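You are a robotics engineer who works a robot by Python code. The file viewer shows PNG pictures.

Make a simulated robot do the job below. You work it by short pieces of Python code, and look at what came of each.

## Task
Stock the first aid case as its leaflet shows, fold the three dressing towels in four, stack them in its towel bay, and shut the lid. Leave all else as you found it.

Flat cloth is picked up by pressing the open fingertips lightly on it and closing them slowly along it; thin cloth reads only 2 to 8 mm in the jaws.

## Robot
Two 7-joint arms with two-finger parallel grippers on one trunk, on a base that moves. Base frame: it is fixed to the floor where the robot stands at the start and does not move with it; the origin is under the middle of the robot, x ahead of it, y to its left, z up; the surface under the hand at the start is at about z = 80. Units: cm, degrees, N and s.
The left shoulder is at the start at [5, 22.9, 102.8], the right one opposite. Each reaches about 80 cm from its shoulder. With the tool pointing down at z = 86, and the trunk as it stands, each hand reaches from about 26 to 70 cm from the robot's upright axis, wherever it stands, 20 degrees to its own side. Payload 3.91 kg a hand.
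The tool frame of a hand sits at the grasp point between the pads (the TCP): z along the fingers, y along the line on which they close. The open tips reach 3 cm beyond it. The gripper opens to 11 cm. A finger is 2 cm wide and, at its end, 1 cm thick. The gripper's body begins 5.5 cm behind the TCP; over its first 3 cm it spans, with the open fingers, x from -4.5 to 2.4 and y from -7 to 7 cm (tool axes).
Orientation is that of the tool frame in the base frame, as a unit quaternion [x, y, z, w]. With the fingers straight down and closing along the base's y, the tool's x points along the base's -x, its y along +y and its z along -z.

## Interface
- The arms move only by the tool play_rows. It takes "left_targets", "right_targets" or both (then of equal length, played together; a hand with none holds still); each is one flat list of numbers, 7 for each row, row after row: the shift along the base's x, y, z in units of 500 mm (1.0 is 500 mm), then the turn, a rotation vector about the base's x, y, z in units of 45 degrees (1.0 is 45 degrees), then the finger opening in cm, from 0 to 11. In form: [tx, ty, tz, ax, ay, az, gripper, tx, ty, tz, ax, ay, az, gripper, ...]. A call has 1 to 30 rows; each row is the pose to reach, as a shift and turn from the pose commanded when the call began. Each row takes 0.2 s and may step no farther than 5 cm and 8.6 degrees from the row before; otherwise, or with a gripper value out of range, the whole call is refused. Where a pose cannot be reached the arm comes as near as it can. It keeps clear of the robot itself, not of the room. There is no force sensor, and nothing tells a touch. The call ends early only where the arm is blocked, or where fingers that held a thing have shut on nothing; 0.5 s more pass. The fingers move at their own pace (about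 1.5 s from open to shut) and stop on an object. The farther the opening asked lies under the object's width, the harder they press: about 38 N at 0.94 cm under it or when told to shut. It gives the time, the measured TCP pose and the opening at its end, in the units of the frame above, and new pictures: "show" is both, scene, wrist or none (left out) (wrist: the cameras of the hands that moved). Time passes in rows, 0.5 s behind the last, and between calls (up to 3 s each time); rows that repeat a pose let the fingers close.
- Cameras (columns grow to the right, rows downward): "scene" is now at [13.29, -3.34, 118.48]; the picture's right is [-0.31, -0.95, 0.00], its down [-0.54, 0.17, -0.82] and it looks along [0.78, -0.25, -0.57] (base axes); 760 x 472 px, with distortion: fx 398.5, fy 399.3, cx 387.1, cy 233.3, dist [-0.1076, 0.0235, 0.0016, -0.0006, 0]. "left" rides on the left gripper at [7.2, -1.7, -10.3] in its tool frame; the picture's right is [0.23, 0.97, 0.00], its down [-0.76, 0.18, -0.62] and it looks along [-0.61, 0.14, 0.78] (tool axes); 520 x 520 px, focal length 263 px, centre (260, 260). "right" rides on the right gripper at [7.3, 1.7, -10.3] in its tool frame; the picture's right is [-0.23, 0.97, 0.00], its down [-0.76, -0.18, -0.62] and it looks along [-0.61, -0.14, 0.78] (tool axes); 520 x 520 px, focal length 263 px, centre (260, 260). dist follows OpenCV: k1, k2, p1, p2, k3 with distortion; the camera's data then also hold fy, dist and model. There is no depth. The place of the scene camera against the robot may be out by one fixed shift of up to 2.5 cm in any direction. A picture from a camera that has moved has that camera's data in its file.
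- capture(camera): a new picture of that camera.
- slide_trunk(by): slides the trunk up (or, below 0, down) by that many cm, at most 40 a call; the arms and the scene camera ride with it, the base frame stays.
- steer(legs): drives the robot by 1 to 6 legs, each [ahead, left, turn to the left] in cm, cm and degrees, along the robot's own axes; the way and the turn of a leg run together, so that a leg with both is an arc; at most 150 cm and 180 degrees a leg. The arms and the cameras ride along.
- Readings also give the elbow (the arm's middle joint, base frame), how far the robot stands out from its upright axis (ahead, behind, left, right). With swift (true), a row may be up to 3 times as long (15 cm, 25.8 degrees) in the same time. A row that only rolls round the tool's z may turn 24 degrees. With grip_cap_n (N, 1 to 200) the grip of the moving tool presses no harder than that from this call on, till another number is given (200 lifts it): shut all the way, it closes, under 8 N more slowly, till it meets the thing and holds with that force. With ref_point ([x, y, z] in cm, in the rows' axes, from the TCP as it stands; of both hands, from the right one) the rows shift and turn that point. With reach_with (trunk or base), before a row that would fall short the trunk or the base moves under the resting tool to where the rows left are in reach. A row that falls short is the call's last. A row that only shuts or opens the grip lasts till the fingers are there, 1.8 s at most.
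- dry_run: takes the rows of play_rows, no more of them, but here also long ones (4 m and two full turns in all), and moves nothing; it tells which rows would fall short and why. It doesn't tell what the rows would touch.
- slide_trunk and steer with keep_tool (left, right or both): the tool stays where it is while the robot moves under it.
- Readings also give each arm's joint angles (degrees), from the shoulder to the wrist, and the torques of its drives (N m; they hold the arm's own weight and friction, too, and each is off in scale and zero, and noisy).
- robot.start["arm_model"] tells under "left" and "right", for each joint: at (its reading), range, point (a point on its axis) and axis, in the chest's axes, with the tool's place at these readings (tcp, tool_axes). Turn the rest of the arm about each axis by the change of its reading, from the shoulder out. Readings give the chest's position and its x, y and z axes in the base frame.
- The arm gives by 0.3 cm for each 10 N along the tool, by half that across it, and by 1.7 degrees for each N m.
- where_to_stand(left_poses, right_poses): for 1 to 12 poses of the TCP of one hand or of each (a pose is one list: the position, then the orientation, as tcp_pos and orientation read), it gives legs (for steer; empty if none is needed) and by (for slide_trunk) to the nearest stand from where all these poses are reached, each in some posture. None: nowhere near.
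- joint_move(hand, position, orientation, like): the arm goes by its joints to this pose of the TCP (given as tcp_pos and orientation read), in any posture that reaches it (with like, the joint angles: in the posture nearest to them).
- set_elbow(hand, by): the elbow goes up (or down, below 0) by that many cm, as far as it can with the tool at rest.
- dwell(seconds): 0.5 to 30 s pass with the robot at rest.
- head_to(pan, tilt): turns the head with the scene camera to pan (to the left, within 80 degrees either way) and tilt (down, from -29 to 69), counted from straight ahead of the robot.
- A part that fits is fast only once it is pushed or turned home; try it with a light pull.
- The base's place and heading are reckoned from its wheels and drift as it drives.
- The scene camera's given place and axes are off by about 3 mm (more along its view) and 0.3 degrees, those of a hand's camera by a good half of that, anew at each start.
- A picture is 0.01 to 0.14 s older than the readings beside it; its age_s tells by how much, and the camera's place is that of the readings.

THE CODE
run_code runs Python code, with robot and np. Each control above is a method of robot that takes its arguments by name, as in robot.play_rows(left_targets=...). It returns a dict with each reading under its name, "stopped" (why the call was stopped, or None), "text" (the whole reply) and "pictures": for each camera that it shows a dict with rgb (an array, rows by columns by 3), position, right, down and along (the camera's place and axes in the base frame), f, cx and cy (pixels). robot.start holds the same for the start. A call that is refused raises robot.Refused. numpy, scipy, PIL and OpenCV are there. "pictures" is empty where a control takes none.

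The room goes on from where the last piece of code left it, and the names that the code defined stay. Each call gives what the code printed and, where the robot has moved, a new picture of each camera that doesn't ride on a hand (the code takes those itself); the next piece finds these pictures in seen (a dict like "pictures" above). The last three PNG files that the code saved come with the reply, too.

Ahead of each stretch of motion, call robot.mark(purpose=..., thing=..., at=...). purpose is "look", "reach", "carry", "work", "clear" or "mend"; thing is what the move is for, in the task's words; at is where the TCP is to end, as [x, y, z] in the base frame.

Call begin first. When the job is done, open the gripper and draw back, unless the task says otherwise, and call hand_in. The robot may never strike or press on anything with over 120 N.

Request:
begin()

```text
The code runs in /workdir/runs/start0.
clock: 0.0
left_tcp_pos: [46.98, 10.62, 96.63]
left_orientation: [-0.004, 1.0, 0.0, -0.002]
left_opening: 10.99
left_joint angles: [105.3, 29.0, -87.8, 91.0, -76.1, 99.4, -116.1]
left_joint torques: [13.27, -0.78, 6.9, -0.98, 0.25, -0.17, 0.09]
left_elbow: [32.1, 36.2, 110.31]
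right_tcp_pos: [40.48, -25.92, 104.59]
right_orientation: [0.002, 1.0, 0.003, 0.0]
right_opening: 10.99
right_joint angles: [-22.7, 137.5, 38.8, 102.8, -46.6, 86.2, -142.9]
right_joint torques: [8.83, 4.19, 4.07, -3.71, 0.0, 0.13, -0.04]
right_elbow: [15.6, -42.9, 124.1]
trunk travel left (down, up): [-24.8, 25.5]
robot x, y, heading: [0.13, -0.07, 0.0]
stands out: [51.0, 30.0, 42.0, 50.0]
chest position: [0.01, -0.01, 102.83]
chest axes: [[1.0, 0.0, 0.0], [0.0, 1.0, 0.0], [0.0, 0.0, 1.0]]
head pan, tilt: [-17.9, 34.6]
at 0 s; pictures: scene
```

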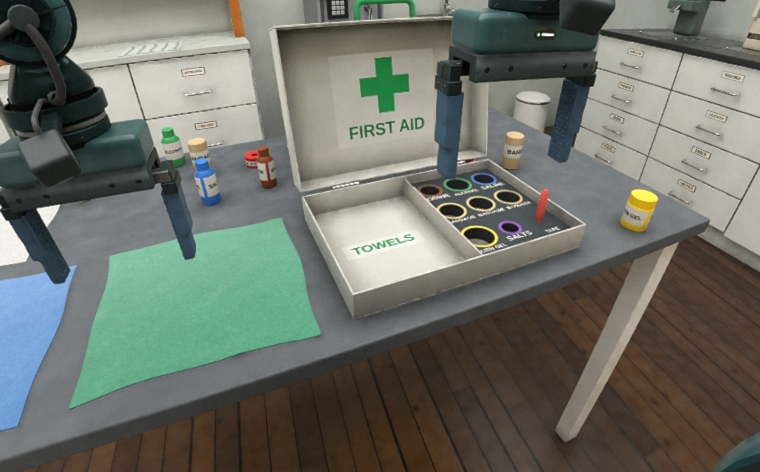

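```python
from PIL import Image
import json
print(robot.start.keys())
for k,v in robot.start.items():
    if k not in('pictures','text'): print(k,v)
def save(p,name,scale=1):
    im=Image.fromarray(p['rgb'])
    if scale!=1: im=im.resize((int(im.width*scale),int(im.height*scale)),Image.LANCZOS)
    im.save(name)
P={}
for c in ['scene','left','right']:
    r=robot.capture(camera=c)
    P[c]=r['pictures'][c]
    print({k:v for k,v in P[c].items() if k!='rgb'})
    save(P[c],c+'.png',2)
```

```text
dict_keys(['stopped', 'text', 'clock', 'left_tcp_pos', 'left_orientation', 'left_opening', 'left_joint angles', 'left_joint torques', 'left_elbow', 'right_tcp_pos', 'right_orientation', 'right_opening', 'right_joint angles', 'right_joint torques', 'right_elbow', 'trunk travel left (down, up)', 'robot x, y, heading', 'stands out', 'chest position', 'chest axes', 'head pan, tilt', 'pictures', 'arm_model'])
stopped None
clock 0.0
left_tcp_pos [46.98, 10.62, 96.63]
left_orientation [-0.004, 1.0, 0.0, -0.002]
left_opening 10.99
left_joint angles [105.3, 29.0, -87.8, 91.0, -76.1, 99.4, -116.1]
left_joint torques [13.27, -0.78, 6.9, -0.98, 0.25, -0.17, 0.09]
left_elbow [32.1, 36.2, 110.31]
right_tcp_pos [40.48, -25.92, 104.59]
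right_orientation [0.002, 1.0, 0.003, 0.0]
right_opening 10.99
right_joint angles [-22.7, 137.5, 38.8, 102.8, -46.6, 86.2, -142.9]
right_joint torques [8.83, 4.19, 4.07, -3.71, 0.0, 0.13, -0.04]
right_elbow [15.6, -42.9, 124.1]
trunk travel left (down, up) [-24.8, 25.5]
robot x, y, heading [0.13, -0.07, 0.0]
stands out [51.0, 30.0, 42.0, 50.0]
chest position [0.01, -0.01, 102.83]
chest axes [[1.0, 0.0, 0.0], [0.0, 1.0, 0.0], [0.0, 0.0, 1.0]]
head pan, tilt [-17.9, 34.6]
arm_model {'left': {'at': [105.3, 28.96, -87.75, 90.95, -76.11, 99.42, -116.06], 'range': [[-66.0, 170.0], [-23.0, 147.0], [-147.0, 147.0], [2.0, 144.0], [-164.0, 164.0], [-115.0, 115.0], [-172.0, 172.0]], 'point': [[5.0, 16.46, 0.0], [5.0, 22.9, 0.0], [12.85, 27.4, 2.15], [32.07, 36.16, 7.49], [38.02, 28.63, 9.51], [47.05, 10.64, 12.81], [47.02, 10.64, 7.31]], 'axis': [[0.0, -1.0, 0.0], [-0.2639, 0.0, 0.9645], [-0.8439, -0.4842, -0.2309], [0.2821, -0.0343, -0.9588], [-0.4423, 0.8822, -0.1617], [0.8942, 0.4477, -0.0033], [0.0039, -0.0004, 1.0]], 'slides': [False, False, False, False, False, False, False], 'tcp': [46.97, 10.64, -6.19], 'tool_axes': [[-0.9999, -0.0094, 0.0039], [-0.0094, 1.0, 0.0004], [-0.0039, 0.0004, -1.0]]}, 'right': {'at': [-22.73, 137.49, 38.82, 102.76, -46.56, 86.2, -142.9], 'range': [[-66.0, 170.0], [-23.0, 147.0], [-147.0, 147.0], [2.0, 144.0], [-164.0, 164.0], [-115.0, 115.0], [-172.0, 172.0]], 'point': [[5.0, -16.46, 0.0], [5.0, -22.9, 0.0], [7.65, -29.18, 6.32], [15.59, -42.92, 21.26], [24.2, -38.28, 22.02], [40.47, -26.04, 20.74], [40.47, -26.01, 15.24]], 'axis': [[0.0, -1.0, 0.0], [-0.9224, 0.0, 0.3863], [0.2848, -0.6757, 0.6799], [-0.3748, 0.5743, 0.7278], [0.7976, 0.5999, -0.0626], [-0.6009, 0.7993, 0.0046], [0.0001, 0.0059, -1.0]], 'slides': [False, False, False, False, False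, False, False], 'tcp': [40.47, -25.93, 1.74], 'tool_axes': [[-1.0, 0.0028, -0.0001], [0.0028, 1.0, 0.0059], [0.0001, 0.0059, -1.0]]}}
{'position': array([ 13.29,  -3.34, 118.48]), 'right': array([-0.307 , -0.9517,  0.    ]), 'down': array([-0.5411,  0.1745, -0.8227]), 'along': array([ 0.783 , -0.2526, -0.5685]), 'f': 398.5, 'cx': 387.1, 'cy': 233.3, 'fy': 399.3, 'dist': array([-0.1076,  0.0235,  0.0016, -0.0006,  0.    ]), 'model': 'radial', 'age_s': 0.042}
{'position': array([ 39.83,   8.85, 107.03]), 'right': array([-2.364e-01,  9.717e-01,  8.000e-04]), 'down': array([0.7621, 0.185 , 0.6205]), 'along': array([ 0.6027,  0.1473, -0.7842]), 'f': 262.8, 'cx': 260.0, 'cy': 260.0, 'age_s': 0.048}
{'position': array([ 33.3 , -24.24, 114.89]), 'right': array([0.23  , 0.9732, 0.0053]), 'down': array([ 0.7609, -0.1832,  0.6224]), 'along': array([ 0.6067, -0.1391, -0.7826]), 'f': 262.8, 'cx': 260.0, 'cy': 260.0, 'age_s': 0.038}
at 0 s; pictures: scene.png, left.png, right.png
```

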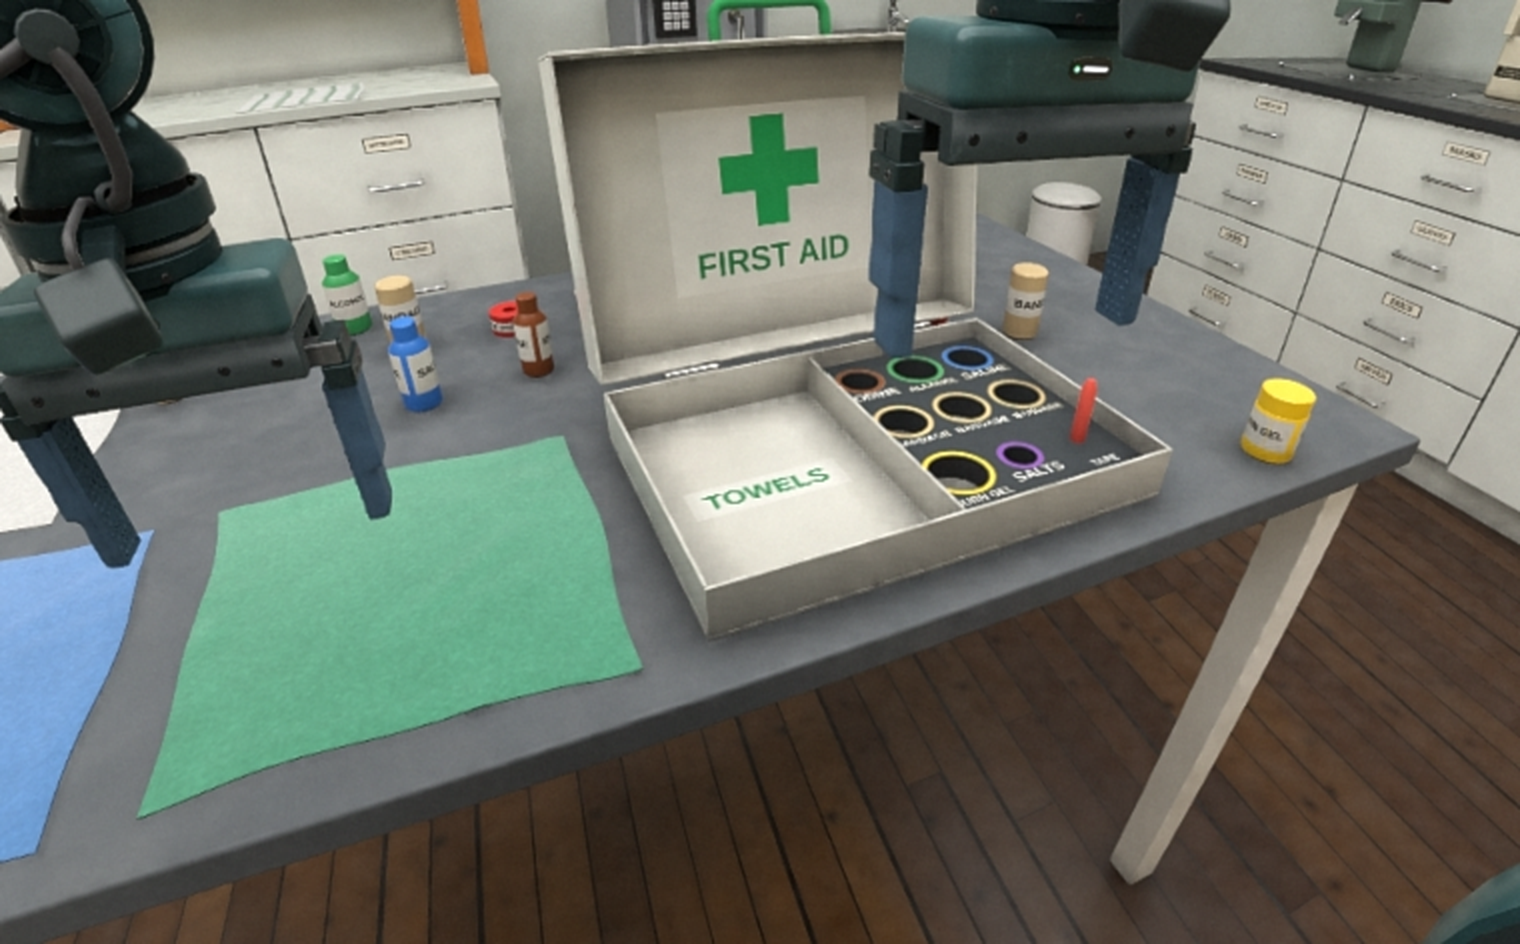

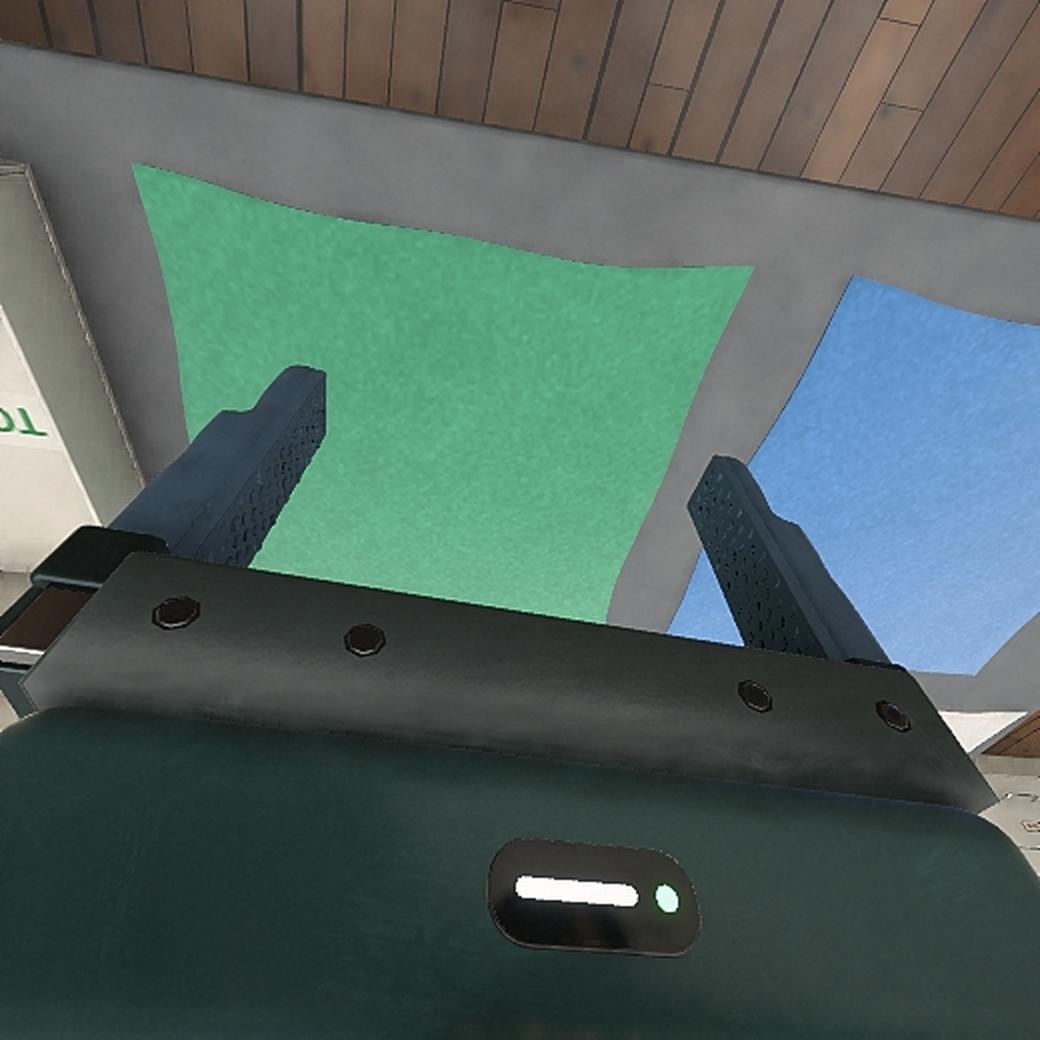

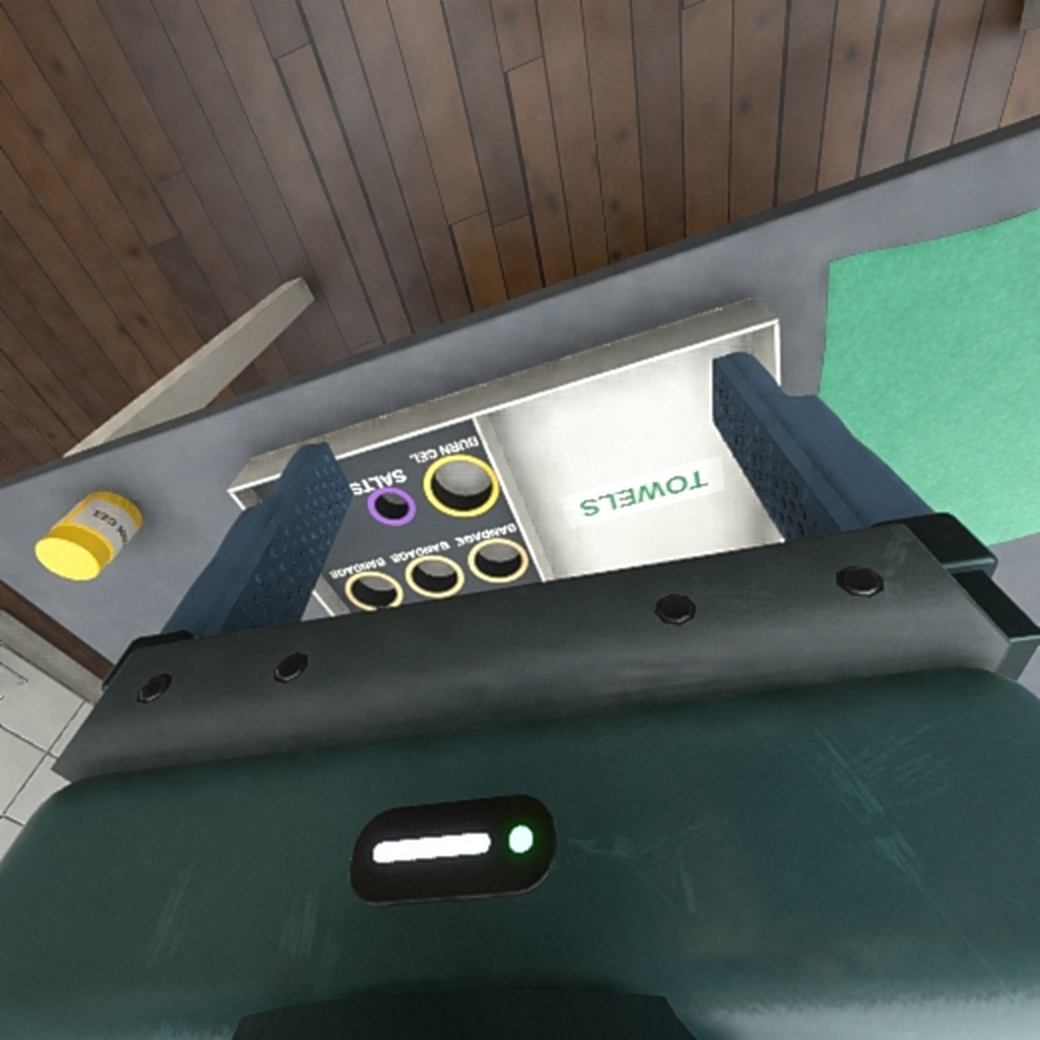

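```python
robot.mark(purpose="look", thing="leaflet and towels", at=robot.start['left_tcp_pos'])
r=robot.head_to(pan=28,tilt=33)
S1=r['pictures']['scene']
print({k:v for k,v in S1.items() if k!='rgb'})
print(r['text'])
save(S1,'s1.png',2)
```

```text
{'position': array([ 12.65,   5.16, 118.79]), 'right': array([ 0.4686, -0.8834,  0.    ]), 'down': array([-0.4813, -0.2553, -0.8385]), 'along': array([ 0.7408,  0.393 , -0.5448]), 'f': 398.5, 'cx': 387.1, 'cy': 233.3, 'fy': 399.3, 'dist': array([-0.1076,  0.0235,  0.0016, -0.0006,  0.    ]), 'model': 'radial', 'age_s': 0.039}
clock: 1.5
left_tcp_pos: [46.98, 10.62, 96.62]
left_orientation: [-0.004, 1.0, 0.0, -0.002]
left_opening: 10.99
left_joint angles: [105.3, 29.0, -87.8, 91.0, -76.1, 99.4, -116.1]
left_joint torques: [13.34, -1.09, 6.98, -1.1, 0.25, -0.16, 0.09]
left_elbow: [32.1, 36.2, 110.31]
right_tcp_pos: [40.48, -25.92, 104.59]
right_orientation: [0.002, 1.0, 0.003, 0.0]
right_opening: 10.99
right_joint angles: [-22.7, 137.5, 38.8, 102.8, -46.6, 86.2, -142.9]
right_joint torques: [8.68, 4.12, 4.12, -3.71, 0.01, 0.05, -0.05]
right_elbow: [15.6, -42.9, 124.1]
trunk travel left (down, up): [-24.8, 25.5]
robot x, y, heading: [0.13, -0.07, 0.0]
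stands out: [51.0, 30.0, 42.0, 50.0]
chest position: [0.01, -0.01, 102.83]
chest axes: [[1.0, 0.0, 0.0], [0.0, 1.0, 0.0], [0.0, 0.0, 1.0]]
head pan, tilt: [27.9, 33.0]
at 2 s; pictures: scene, s1.png
```

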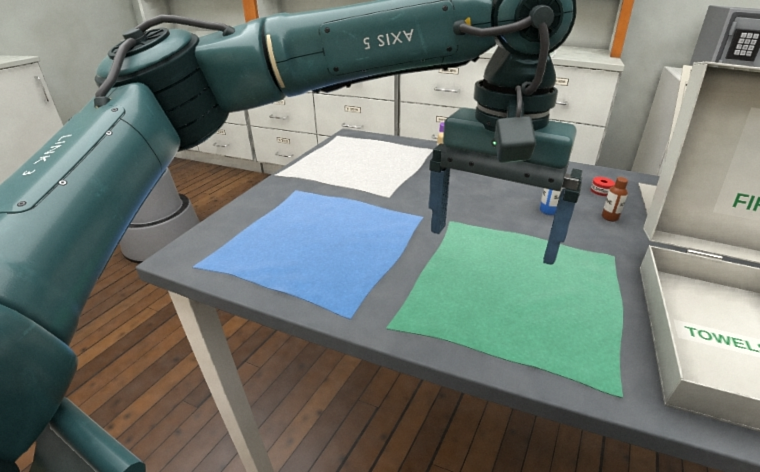

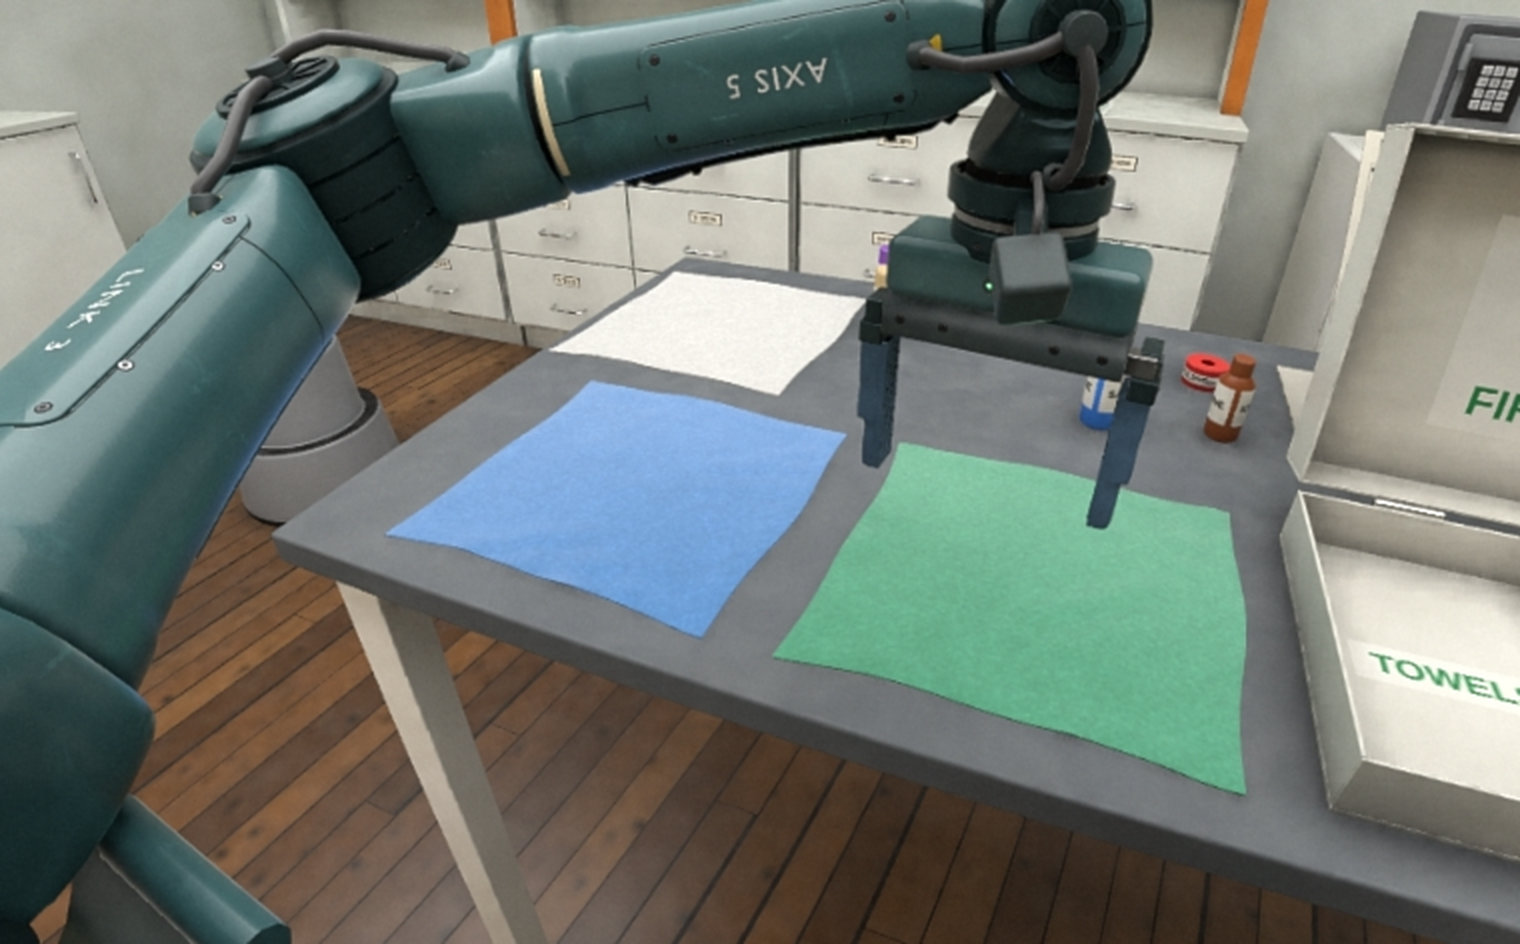

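```python
import cv2
from scipy.spatial.transform import Rotation as Rot
np.set_printoptions(precision=2,suppress=True,linewidth=150)
def Kd(p):
    K=np.array([[p['f'],0,p['cx']],[0,p.get('fy',p['f']),p['cy']],[0,0,1.]])
    d=np.array(p.get('dist',np.zeros(5)),float)
    return K,d
def ray(p,u,v):
    K,d=Kd(p)
    n=cv2.undistortPointsIter(np.array([[[u,v]]],float),K,d,None,None,(3,100,1e-9))[0,0]
    w=n[0]*np.array(p['right'])+n[1]*np.array(p['down'])+np.array(p['along'])
    return np.array(p['position'],float),w/np.linalg.norm(w)
def bp(p,u,v,z=80):
    o,w=ray(p,u,v); return o+w*(z-o[2])/w[2]
def proj(p,X):
    X=np.atleast_2d(np.array(X,float))-np.array(p['position'])
    R=np.array([p['right'],p['down'],p['along']])
    c=X@R.T
    K,d=Kd(p)
    uv,_=cv2.projectPoints(c,np.zeros(3),np.zeros(3),K,d)
    return uv[:,0,:]
def tri(obs):
    A=np.zeros((3,3));b=np.zeros(3)
    for p,u,v in obs:
        o,w=ray(p,u,v);M=np.eye(3)-np.outer(w,w);A+=M;b+=M@o
    X=np.linalg.solve(A,b)
    return X,[float(np.round(np.linalg.norm(np.cross(X-ray(p,u,v)[0],ray(p,u,v)[1])),2)) for p,u,v in obs]
def crop(p,box,name,s=4):
    im=Image.fromarray(p['rgb']).crop(box); im=im.resize((im.width*s,im.height*s),Image.BICUBIC); im.save(name)
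S0=P['scene'];L0=P['left'];R0=P['right']
print('green near right',tri([(S0,641/2,668/2),(S1,1245/2,793/2),(L0,132/2,163/2),(R0,831/2,262/2)]))
print('  hands only',tri([(L0,132/2,163/2),(R0,831/2,262/2)]))
print('green near left',tri([(S0,137/2,817/2),(S1,773/2,656/2),(L0,755/2,266/2)]))
print('blue near right',tri([(S0,37/2,852/2),(S1,702/2,636/2),(L0,853/2,276/2)]))
print('case near left top',tri([(S0,707/2,588/2),(S1,1363/2,760/2),(R0,777/2,321/2)]))
print('case near right top',tri([(S0,1171/2,449/2),(R0,229/2,491/2)]))
for n,u,v in [('gNR',641,668),('gNL',137,817),('gFL',220,513),('gFR',563,436),('caseNLb',709,637),('tableNR',1418,441),('gel',1268,450),('band',1022,330),('iod',537,368),('sal',422,400),('alc',350,326),('tape',507,328)]:
    print(n,bp(S0,u/2,v/2))
for n,u,v in [('gNR',1245,793),('gNL',773,656),('gFL',900,443),('gFR',1229,513),('bNR',702,636),('bNL',387,534),('bFL',592,381),('bFR',845,434),('wNL',551,350),('wNR',779,395),('wFL',675,272),('wFR',865,297),('tableNL',273,535),('tableFL',690,257),('pale',1278,367),('iod',1222,433),('sal',1098,420),('tape',1203,381)]:
    print(n,bp(S1,u/2,v/2))
crop(S1,(560,120,760,270),'a.png',6)
crop(S0,(380,130,620,280),'b.png',6)
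```

```text
green near right (array([45.89, -6.28, 81.06]), [0.97, 0.95, 0.47, 1.61])
  hands only (array([45.57, -7.02, 79.42]), [0.19, 0.19])
green near left (array([42.66, 20.69, 82.88]), [0.3, 0.5, 0.8])
blue near right (array([42.11, 25.39, 82.58]), [0.3, 0.64, 0.93])
case near left top (array([ 47.51, -10.91,  84.84]), [0.92, 0.78, 1.69])
case near right top (array([ 47.81, -44.88,  88.51]), [0.89, 0.89])
gNR [47.78 -5.71 80.  ]
gNL [45.07 23.01 80.  ]
gFL [73.99 24.94 80.  ]
gFR [76.81 -3.72 80.  ]
caseNLb [ 49.05 -10.42  80.  ]
tableNR [ 51.54 -80.79  80.  ]
gel [ 55.02 -64.35  80.  ]
band [ 83.84 -56.08  80.  ]
iod [91.22 -2.35 80.  ]
sal [88.06  9.18 80.  ]
alc [109.99  18.69  80.  ]
tape [102.66   0.35  80.  ]
gNR [48.01 -6.34 80.  ]
gNL [45.23 22.53 80.  ]
gFL [74.52 24.61 80.  ]
gFR [77.18 -4.31 80.  ]
bNR [44.58 27.63 80.  ]
bNL [41.94 56.15 80.  ]
bFL [71.15 58.44 80.  ]
bFR [73.6  29.84 80.  ]
wNL [75.25 67.9  80.  ]
wNR [77.65 39.08 80.  ]
wFL [104.34  70.08  80.  ]
wFR [107.94  41.92  80.  ]
tableNL [37.14 64.67 80.  ]
tableFL [111.08  71.89  80.  ]
pale [112.12  -9.    80.  ]
iod [91.71 -3.26 80.  ]
sal [88.21  8.48 80.  ]
tape [103.34  -0.89  80.  ]
at 2 s; pictures: a.png, b.png
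```

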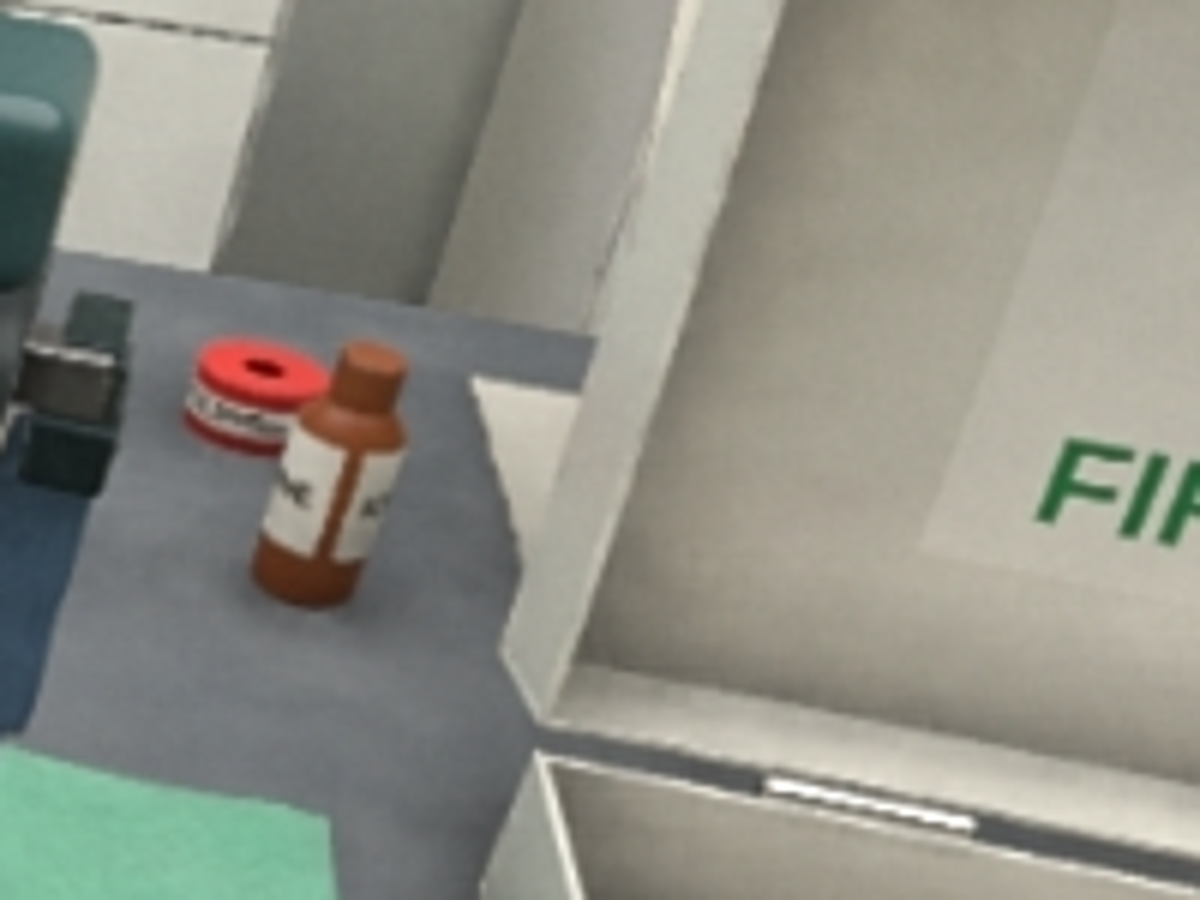

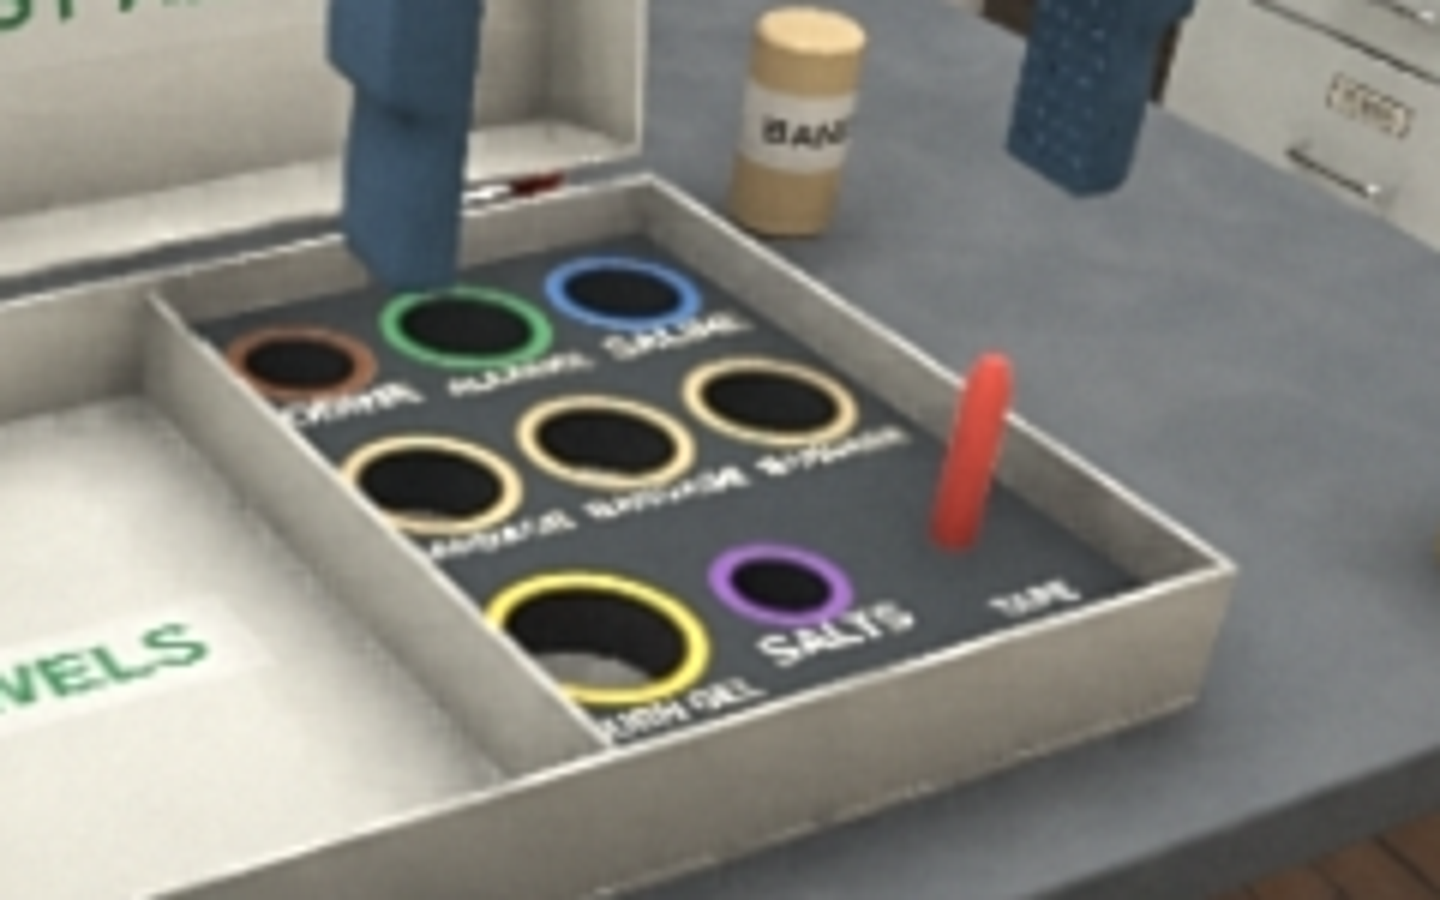

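```python
from PIL import ImageDraw
def tool_pts(pos,q,open_):
    R=Rot.from_quat(q).as_matrix(); pts=[]
    for s in(-1,1):
        for x in(-1,1):
            for y in(0,1):
                pts.append(np.array(pos)+R@np.array([x,s*(open_/2+y),3]))
    return np.array(pts)
st=robot.start
TL=tool_pts(st['left_tcp_pos'],st['left_orientation'],11);TR=tool_pts(st['right_tcp_pos'],st['right_orientation'],11)
def sheet(items,name,s=10,half=18,cols=3):
    W=2*half*s
    rows=(len(items)+cols-1)//cols
    out=Image.new('RGB',(W*cols,W*rows))
    for i,(p,c,pts) in enumerate(items):
        x0,y0=int(c[0])-half,int(c[1])-half
        im=Image.fromarray(p['rgb']).crop((x0,y0,x0+2*half,y0+2*half)).resize((W,W),Image.BICUBIC)
        d=ImageDraw.Draw(im)
        d.text((3,3),f"{i} o=({x0},{y0})",fill=(255,255,0))
        if pts is not None:
            for u,v in pts:
                U,V=(u-x0+.5)*s,(v-y0+.5)*s
                d.ellipse((U-2,V-2,U+2,V+2),fill=(255,0,0))
        out.paste(im,((i%cols)*W,(i//cols)*W))
    out.save(name)
its=[]
for p,T in[(S0,TL),(S1,TL),(S0,TR)]:
    for k in(0,4):
        uv=proj(p,T[k:k+4]);print(uv.mean(0))
        its.append((p,uv.mean(0),uv))
sheet(its,'a.png',s=7,half=32)
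its=[]
for p,T in[(L0,TL),(R0,TR)]:
    for k in(0,4):
        uv=proj(p,T[k:k+4]);print(uv.mean(0))
        its.append((p,uv.mean(0),uv))
sheet(its,'b.png',s=7,half=32,cols=2)
```

```text
[205.68 269.89]
[ 77.81 294.41]
[553.22 280.68]
[441.19 248.72]
[578.63 174.92]
[470.79 191.05]
[152.36 192.33]
[357.   235.16]
[162.2 235.4]
[367.96 192.97]
at 2 s; pictures: a.png, b.png
```

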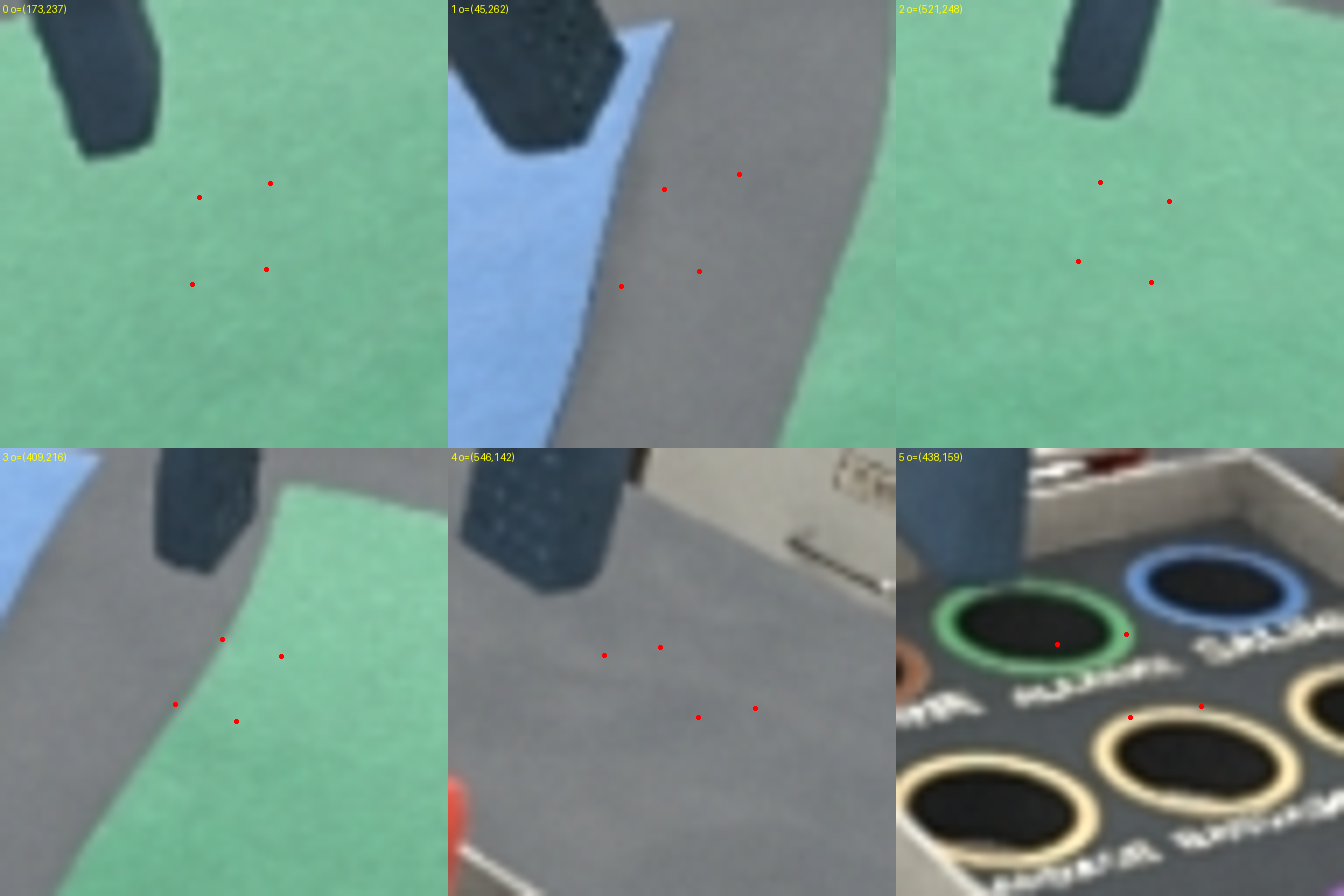

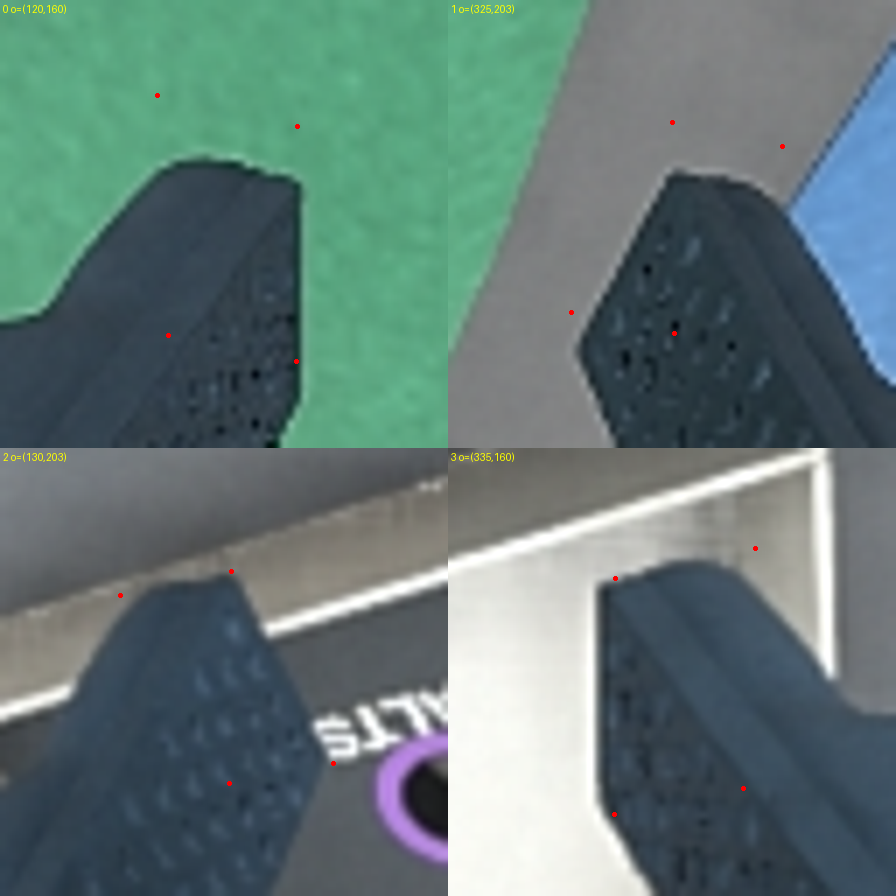

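```python
from scipy.optimize import least_squares
def tp(pos,q,v): return np.array(pos)+Rot.from_quat(q).apply(v)
Lp,Lq,Rp,Rq=st['left_tcp_pos'],st['left_orientation'],st['right_tcp_pos'],st['right_orientation']
def shifted(p,d,rv=None):
    q=dict(p);q['position']=np.array(p['position'])+d
    if rv is not None:
        R=Rot.from_rotvec(np.radians(rv))
        for k in('right','down','along'): q[k]=R.apply(p[k])
    return q
w=0.93
# hand cams
handobs={'left':(L0,Lp,Lq,[((w,-5.5,3),(162.4,185.6)),((-w,-5.5,3),(162.5,216.6)),((w,5.5,3),(356.6,227.1)),((-w,5.5,3),(343.1,252.5))]),
'right':(R0,Rp,Rq,[((w,-5.5,3),(162.6,220.4)),((-w,-5.5,3),(176.1,245.9)),((w,5.5,3),(355.8,178.9)),((-w,5.5,3),(355.8,209.8))])}
HOFF={}
for h,(p,pos,q,ob) in handobs.items():
    def f(x):
        pp=shifted(p,Rot.from_quat(q).apply(x))
        return np.r_[np.concatenate([proj(pp,tp(pos,q,v))[0]-uv for v,uv in ob])/0.7,x/0.25]
    s=least_squares(f,np.zeros(3));HOFF[h]=s.x;print(h,s.x,s.fun)
sob=[(S0,tp(Lp,Lq,(w,-5.5,3)),(184.5,259.1)),(S0,tp(Lp,Lq,(w,5.5,3)),(64.1,282.2)),(S0,tp(Lp,Lq,(-w,5.5,3)),(69.9,269.8)),
(S1,tp(Lp,Lq,(w,-5.5,3)),(542.8,262.2)),(S1,tp(Lp,Lq,(w,5.5,3)),(438.8,233.5)),(S1,tp(Lp,Lq,(-w,5.5,3)),(444.9,225.5)),
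(S0,tp(Rp,Rq,(-w,-5.5,3)),(547.4,154.4)),(S0,tp(Rp,Rq,(w,-5.5,3)),(559.4,162.5)),(S0,tp(Rp,Rq,(w,5.5,3)),(455.5,177.1))]
def f(x): return np.concatenate([proj(shifted(p,x),X)[0]-uv for p,X,uv in sob])
s=least_squares(f,np.zeros(3));print(s.x,s.fun);SOFF=s.x
S0c,S1c=shifted(S0,SOFF),shifted(S1,SOFF)
L0c=shifted(L0,Rot.from_quat(Lq).apply(HOFF['left']));R0c=shifted(R0,Rot.from_quat(Rq).apply(HOFF['right']))
h=lambda u:u/2-.25
print('green near right',tri([(S0c,h(641),h(668)),(S1c,h(1245),h(793)),(L0c,h(132),h(163)),(R0c,h(831),h(262))]))
print('  hands only',tri([(L0c,h(132),h(163)),(R0c,h(831),h(262))]))
print('green near left',tri([(S0c,h(137),h(817)),(S1c,h(773),h(656)),(L0c,h(755),h(266))]))
print('blue near right',tri([(S0c,h(37),h(852)),(S1c,h(702),h(636)),(L0c,h(853),h(276))]))
print('blue far right/left?',tri([(S1c,h(592),h(381)),(L0c,h(975),h(676))]),tri([(S1c,h(845),h(434)),(L0c,h(975),h(676))]))
print('case near left top',tri([(S0c,h(707),h(588)),(S1c,h(1363),h(760)),(R0c,h(777),h(321))]))
print('case near right top',tri([(S0c,h(1171),h(449)),(R0c,h(229),h(491))]))
print('gel hole',tri([(S0c,h(958),h(472)),(R0c,h(461),h(485))]))
print('salts hole',tri([(S0c,h(1020),h(455)),(R0c,h(391),h(506))]))
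print('gel top',tri([(S0c,h(1289),h(392)),(R0c,h(68),h(559))]))
```

```text
left [ 0.27 -0.09  0.23] [ 0.11  0.24 -0.19 -0.18 -0.    0.17  0.07 -0.52  1.07 -0.37  0.92]
right [ 0.01  0.09 -0.15] [-0.01 -0.04 -0.18 -0.3   0.    0.04  0.22  0.31  0.06  0.36 -0.59]
[-1.88 -1.4  -1.11] [-0.88 -0.33  1.91 -1.43  2.02 -0.93 -4.49 -0.97 -1.21  0.29 -1.37  0.45  0.35  0.72  0.05  0.16  2.46 -0.72]
green near right (array([45.32, -7.12, 79.69]), [0.1, 0.35, 0.21, 0.09])
  hands only (array([45.37, -6.96, 79.56]), [0.04, 0.04])
green near left (array([42.73, 21.03, 79.61]), [0.16, 0.17, 0.06])
blue near right (array([42.04, 25.95, 79.53]), [0.17, 0.14, 0.03])
blue far right/left? (array([67.57, 55.54, 79.96]), [0.09, 0.09]) (array([43.87, 17.28, 99.46]), [2.46, 2.46])
case near left top (array([ 46.32, -11.82,  84.09]), [0.12, 0.13, 0.06])
case near right top (array([ 49.38, -48.87,  84.75]), [0.04, 0.04])
gel hole (array([ 54.15, -33.35,  82.68]), [0.14, 0.14])
salts hole (array([ 54.68, -39.15,  82.75]), [0.1, 0.1])
gel top (array([ 51.  , -62.13,  86.71]), [0.11, 0.11])
at 2 s; pictures: none, as the robot has not moved
```

```python
ZT=79.6
for n,u,v in [('gNR',641,668),('gNL',137,817),('gFL',220,513),('gFR',563,436),('caseNLb',709,637),('tableNR',1418,441),('gel',1268,450),('band',1022,330),('iod',537,368),('sal',422,400),('alc',350,326),('tape',507,328)]:
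    print(n,bp(S0c,h(u),h(v),ZT))
for n,u,v in [('gNR',1245,793),('gNL',773,656),('gFL',900,443),('gFR',1229,513),('bNR',702,636),('bNL',387,534),('bFL',592,381),('bFR',845,434),('wNL',551,350),('wNR',779,395),('wFL',675,272),('wFR',865,297),('tableNL',273,535),('tableFL',690,257),('pale',1278,367),('iod',1222,433),('sal',1098,420),('tape',1203,381)]:
    print(n,bp(S1c,h(u),h(v),ZT))
def topdown(p,xr,yr,z,s=8,grid=10,name=None):
    xs=np.arange(xr[1],xr[0],-1/s); ys=np.arange(yr[1],yr[0],-1/s)
    X,Y=np.meshgrid(xs,ys,indexing='ij')
    pts=np.c_[X.ravel(),Y.ravel(),np.full(X.size,z)]
    c=(pts-np.array(p['position']))@np.array([p['right'],p['down'],p['along']]).T
    K,d=Kd(p);zc=np.maximum(c[:,2],1e-3);a=c[:,0]/zc;b=c[:,1]/zc;r2=a*a+b*b
    rad=1+d[0]*r2+d[1]*r2*r2
    u=K[0,0]*(a*rad+2*d[2]*a*b+d[3]*(r2+2*a*a))+K[0,2];v=K[1,1]*(b*rad+d[2]*(r2+2*b*b)+2*d[3]*a*b)+K[1,2]
    u[(c[:,2]<=0)|(r2>3)]=-50
    im=cv2.remap(p['rgb'],u.reshape(X.shape).astype(np.float32),v.reshape(X.shape).astype(np.float32),cv2.INTER_CUBIC)
    im=Image.fromarray(im)
    if grid:
        d=ImageDraw.Draw(im,'RGBA')
        for x in np.arange(np.ceil(xr[0]/grid)*grid,xr[1],grid):
            r=(xr[1]-x)*s;d.line((0,r,im.width,r),fill=(255,255,0,70));d.text((1,r),f"{x:g}",fill=(255,255,0))
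        for y in np.arange(np.ceil(yr[0]/grid)*grid,yr[1],grid):
            c_=(yr[1]-y)*s;d.line((c_,0,c_,im.height),fill=(255,255,0,70));d.text((c_+1,1),f"{y:g}",fill=(255,255,0))
    if name: im.save(name)
    return im
topdown(S0c,(30,135),(-90,50),ZT,name='a.png');topdown(S1c,(30,135),(-30,85),ZT,name='b.png')
print('lid TL',tri([(S0c,h(543),h(57)),(S1c,h(1388),h(124))]))
print('case FL top',bp(S0c,h(606),h(394),84.4),'FR',bp(S0c,h(978),h(319),84.4))
```

```text
gNR [45.32 -7.04 79.6 ]
gNL [42.64 21.16 79.6 ]
gFL [71.08 23.08 79.6 ]
gFR [73.86 -5.08 79.6 ]
caseNLb [ 46.56 -11.67  79.6 ]
tableNR [ 49.03 -80.79  79.6 ]
gel [ 52.45 -64.64  79.6 ]
band [ 80.78 -56.52  79.6 ]
iod [88.03 -3.73 79.6 ]
sal [84.92  7.6  79.6 ]
alc [106.49  16.96  79.6 ]
tape [99.28 -1.07 79.6 ]
gNR [45.51 -7.5  79.6 ]
gNL [42.77 20.86 79.6 ]
gFL [71.57 22.92 79.6 ]
gFR [74.17 -5.49 79.6 ]
bNR [42.14 25.86 79.6 ]
bNL [39.55 53.9  79.6 ]
bFL [68.26 56.18 79.6 ]
bFR [70.66 28.07 79.6 ]
wNL [72.3  65.49 79.6 ]
wNR [74.65 37.15 79.6 ]
wFL [100.92  67.67  79.6 ]
wFR [104.45  39.97  79.6 ]
tableNL [34.83 62.27 79.6 ]
tableFL [107.55  69.45  79.6 ]
pale [108.53 -10.09  79.6 ]
iod [88.46 -4.45 79.6 ]
sal [85.02  7.08 79.6 ]
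tape [99.9  -2.12 79.6 ]
lid TL (array([ 82.76,  -8.32, 109.59]), [0.09, 0.09])
case FL top [71.51 -9.16 84.4 ] FR [ 75.54 -47.03  84.4 ]
at 2 s; pictures: a.png, b.png
```

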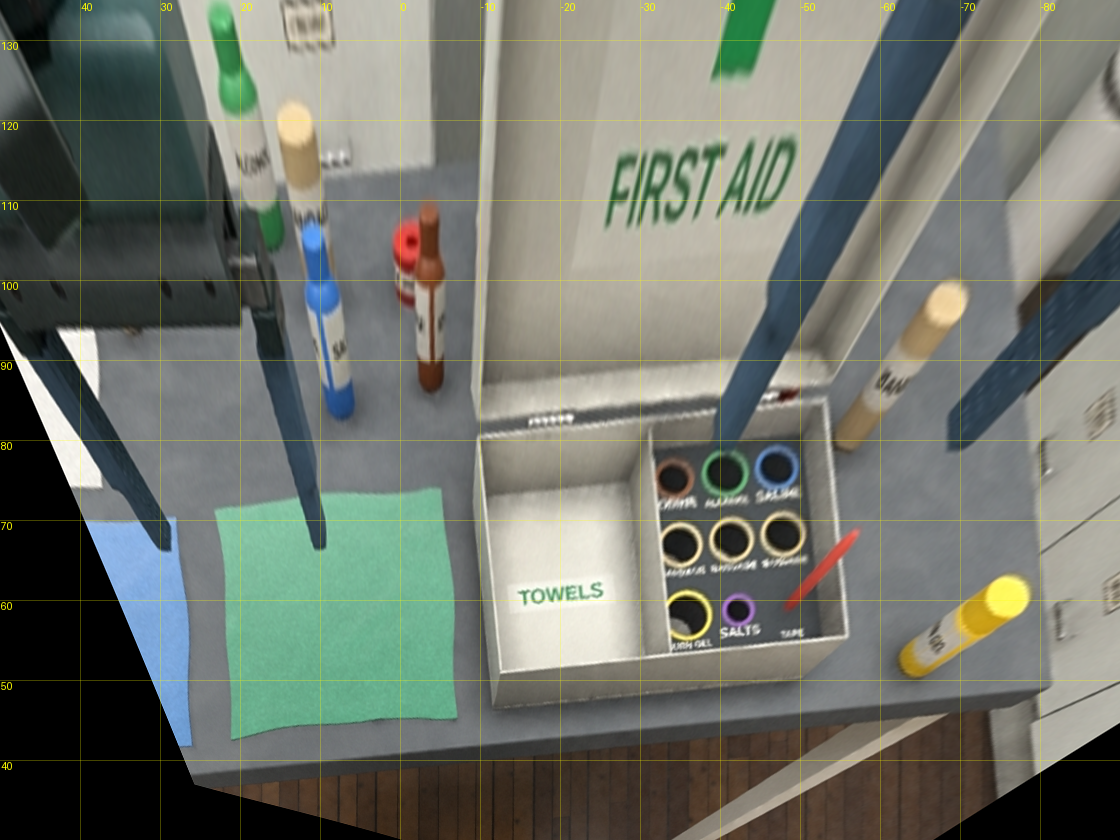

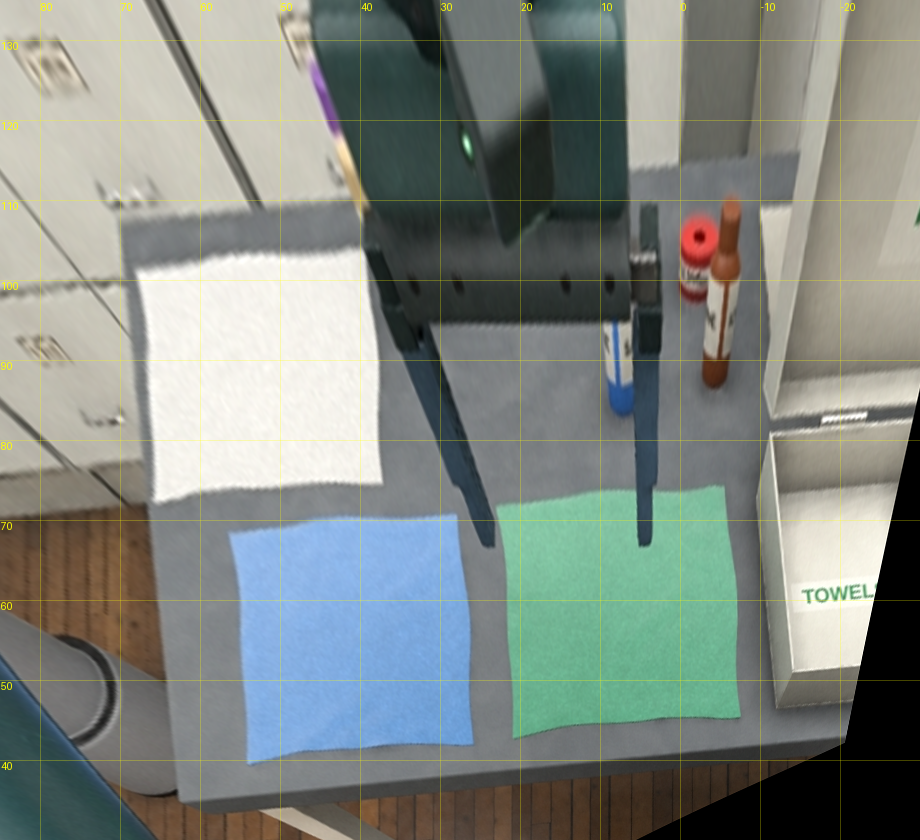

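```python
QD=[0,1,0,0]
def qyaw(yaw,tilt=0,roll=0):
    # yaw about base z; tilt>0: fingers point forward (away along hand's heading); roll about heading
    R=Rot.from_euler('z',yaw,degrees=True)*Rot.from_euler('y',-tilt,degrees=True)*Rot.from_euler('x',roll,degrees=True)*Rot.from_quat(QD)
    return R.as_quat()
def pose(p,q): return [float(a) for a in p]+[float(a) for a in q]
def wts(**k):
    try:
        r=robot.where_to_stand(**k); return r['text']
    except robot.Refused as e: return 'REF '+str(e)
for p in [(85,7,86),(95,10,86),(106.5,17,86),(100,-1.5,84),(104,33,86)]:
    print(p,'L',wts(left_poses=[pose(p,QD)]))
    print(p,'R',wts(right_poses=[pose(p,QD)]))
```

```text
(85, 7, 86) L legs: [[22.5, -15.0, 0.0], [0.0, 0.0, -30.0]]
by: 0.0
(85, 7, 86) R legs: [[15.0, 7.5, 0.0], [0.0, 0.0, 60.0]]
by: 0.0
(95, 10, 86) L legs: [[22.5, -15.0, 0.0], [0.0, 0.0, -60.0]]
by: -10.0
(95, 10, 86) R legs: [[22.5, -7.5, 0.0], [0.0, 0.0, 90.0]]
by: 0.0
(106.5, 17, 86) L legs: None
by: None
(106.5, 17, 86) R legs: [[75.0, 90.0, 0.0]]
by: 0.0
(100, -1.5, 84) L legs: [[22.5, -15.0, 0.0], [0.0, 0.0, -60.0]]
by: -10.0
(100, -1.5, 84) R legs: [[22.5, -7.5, 0.0], [0.0, 0.0, 90.0]]
by: 0.0
(104, 33, 86) L legs: [[67.5, 82.5, 0.0], [0.0, 0.0, -90.0]]
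by: 0.0
(104, 33, 86) R legs: [[67.5, 90.0, 0.0]]
by: 0.0
at 2 s; pictures: scene
```

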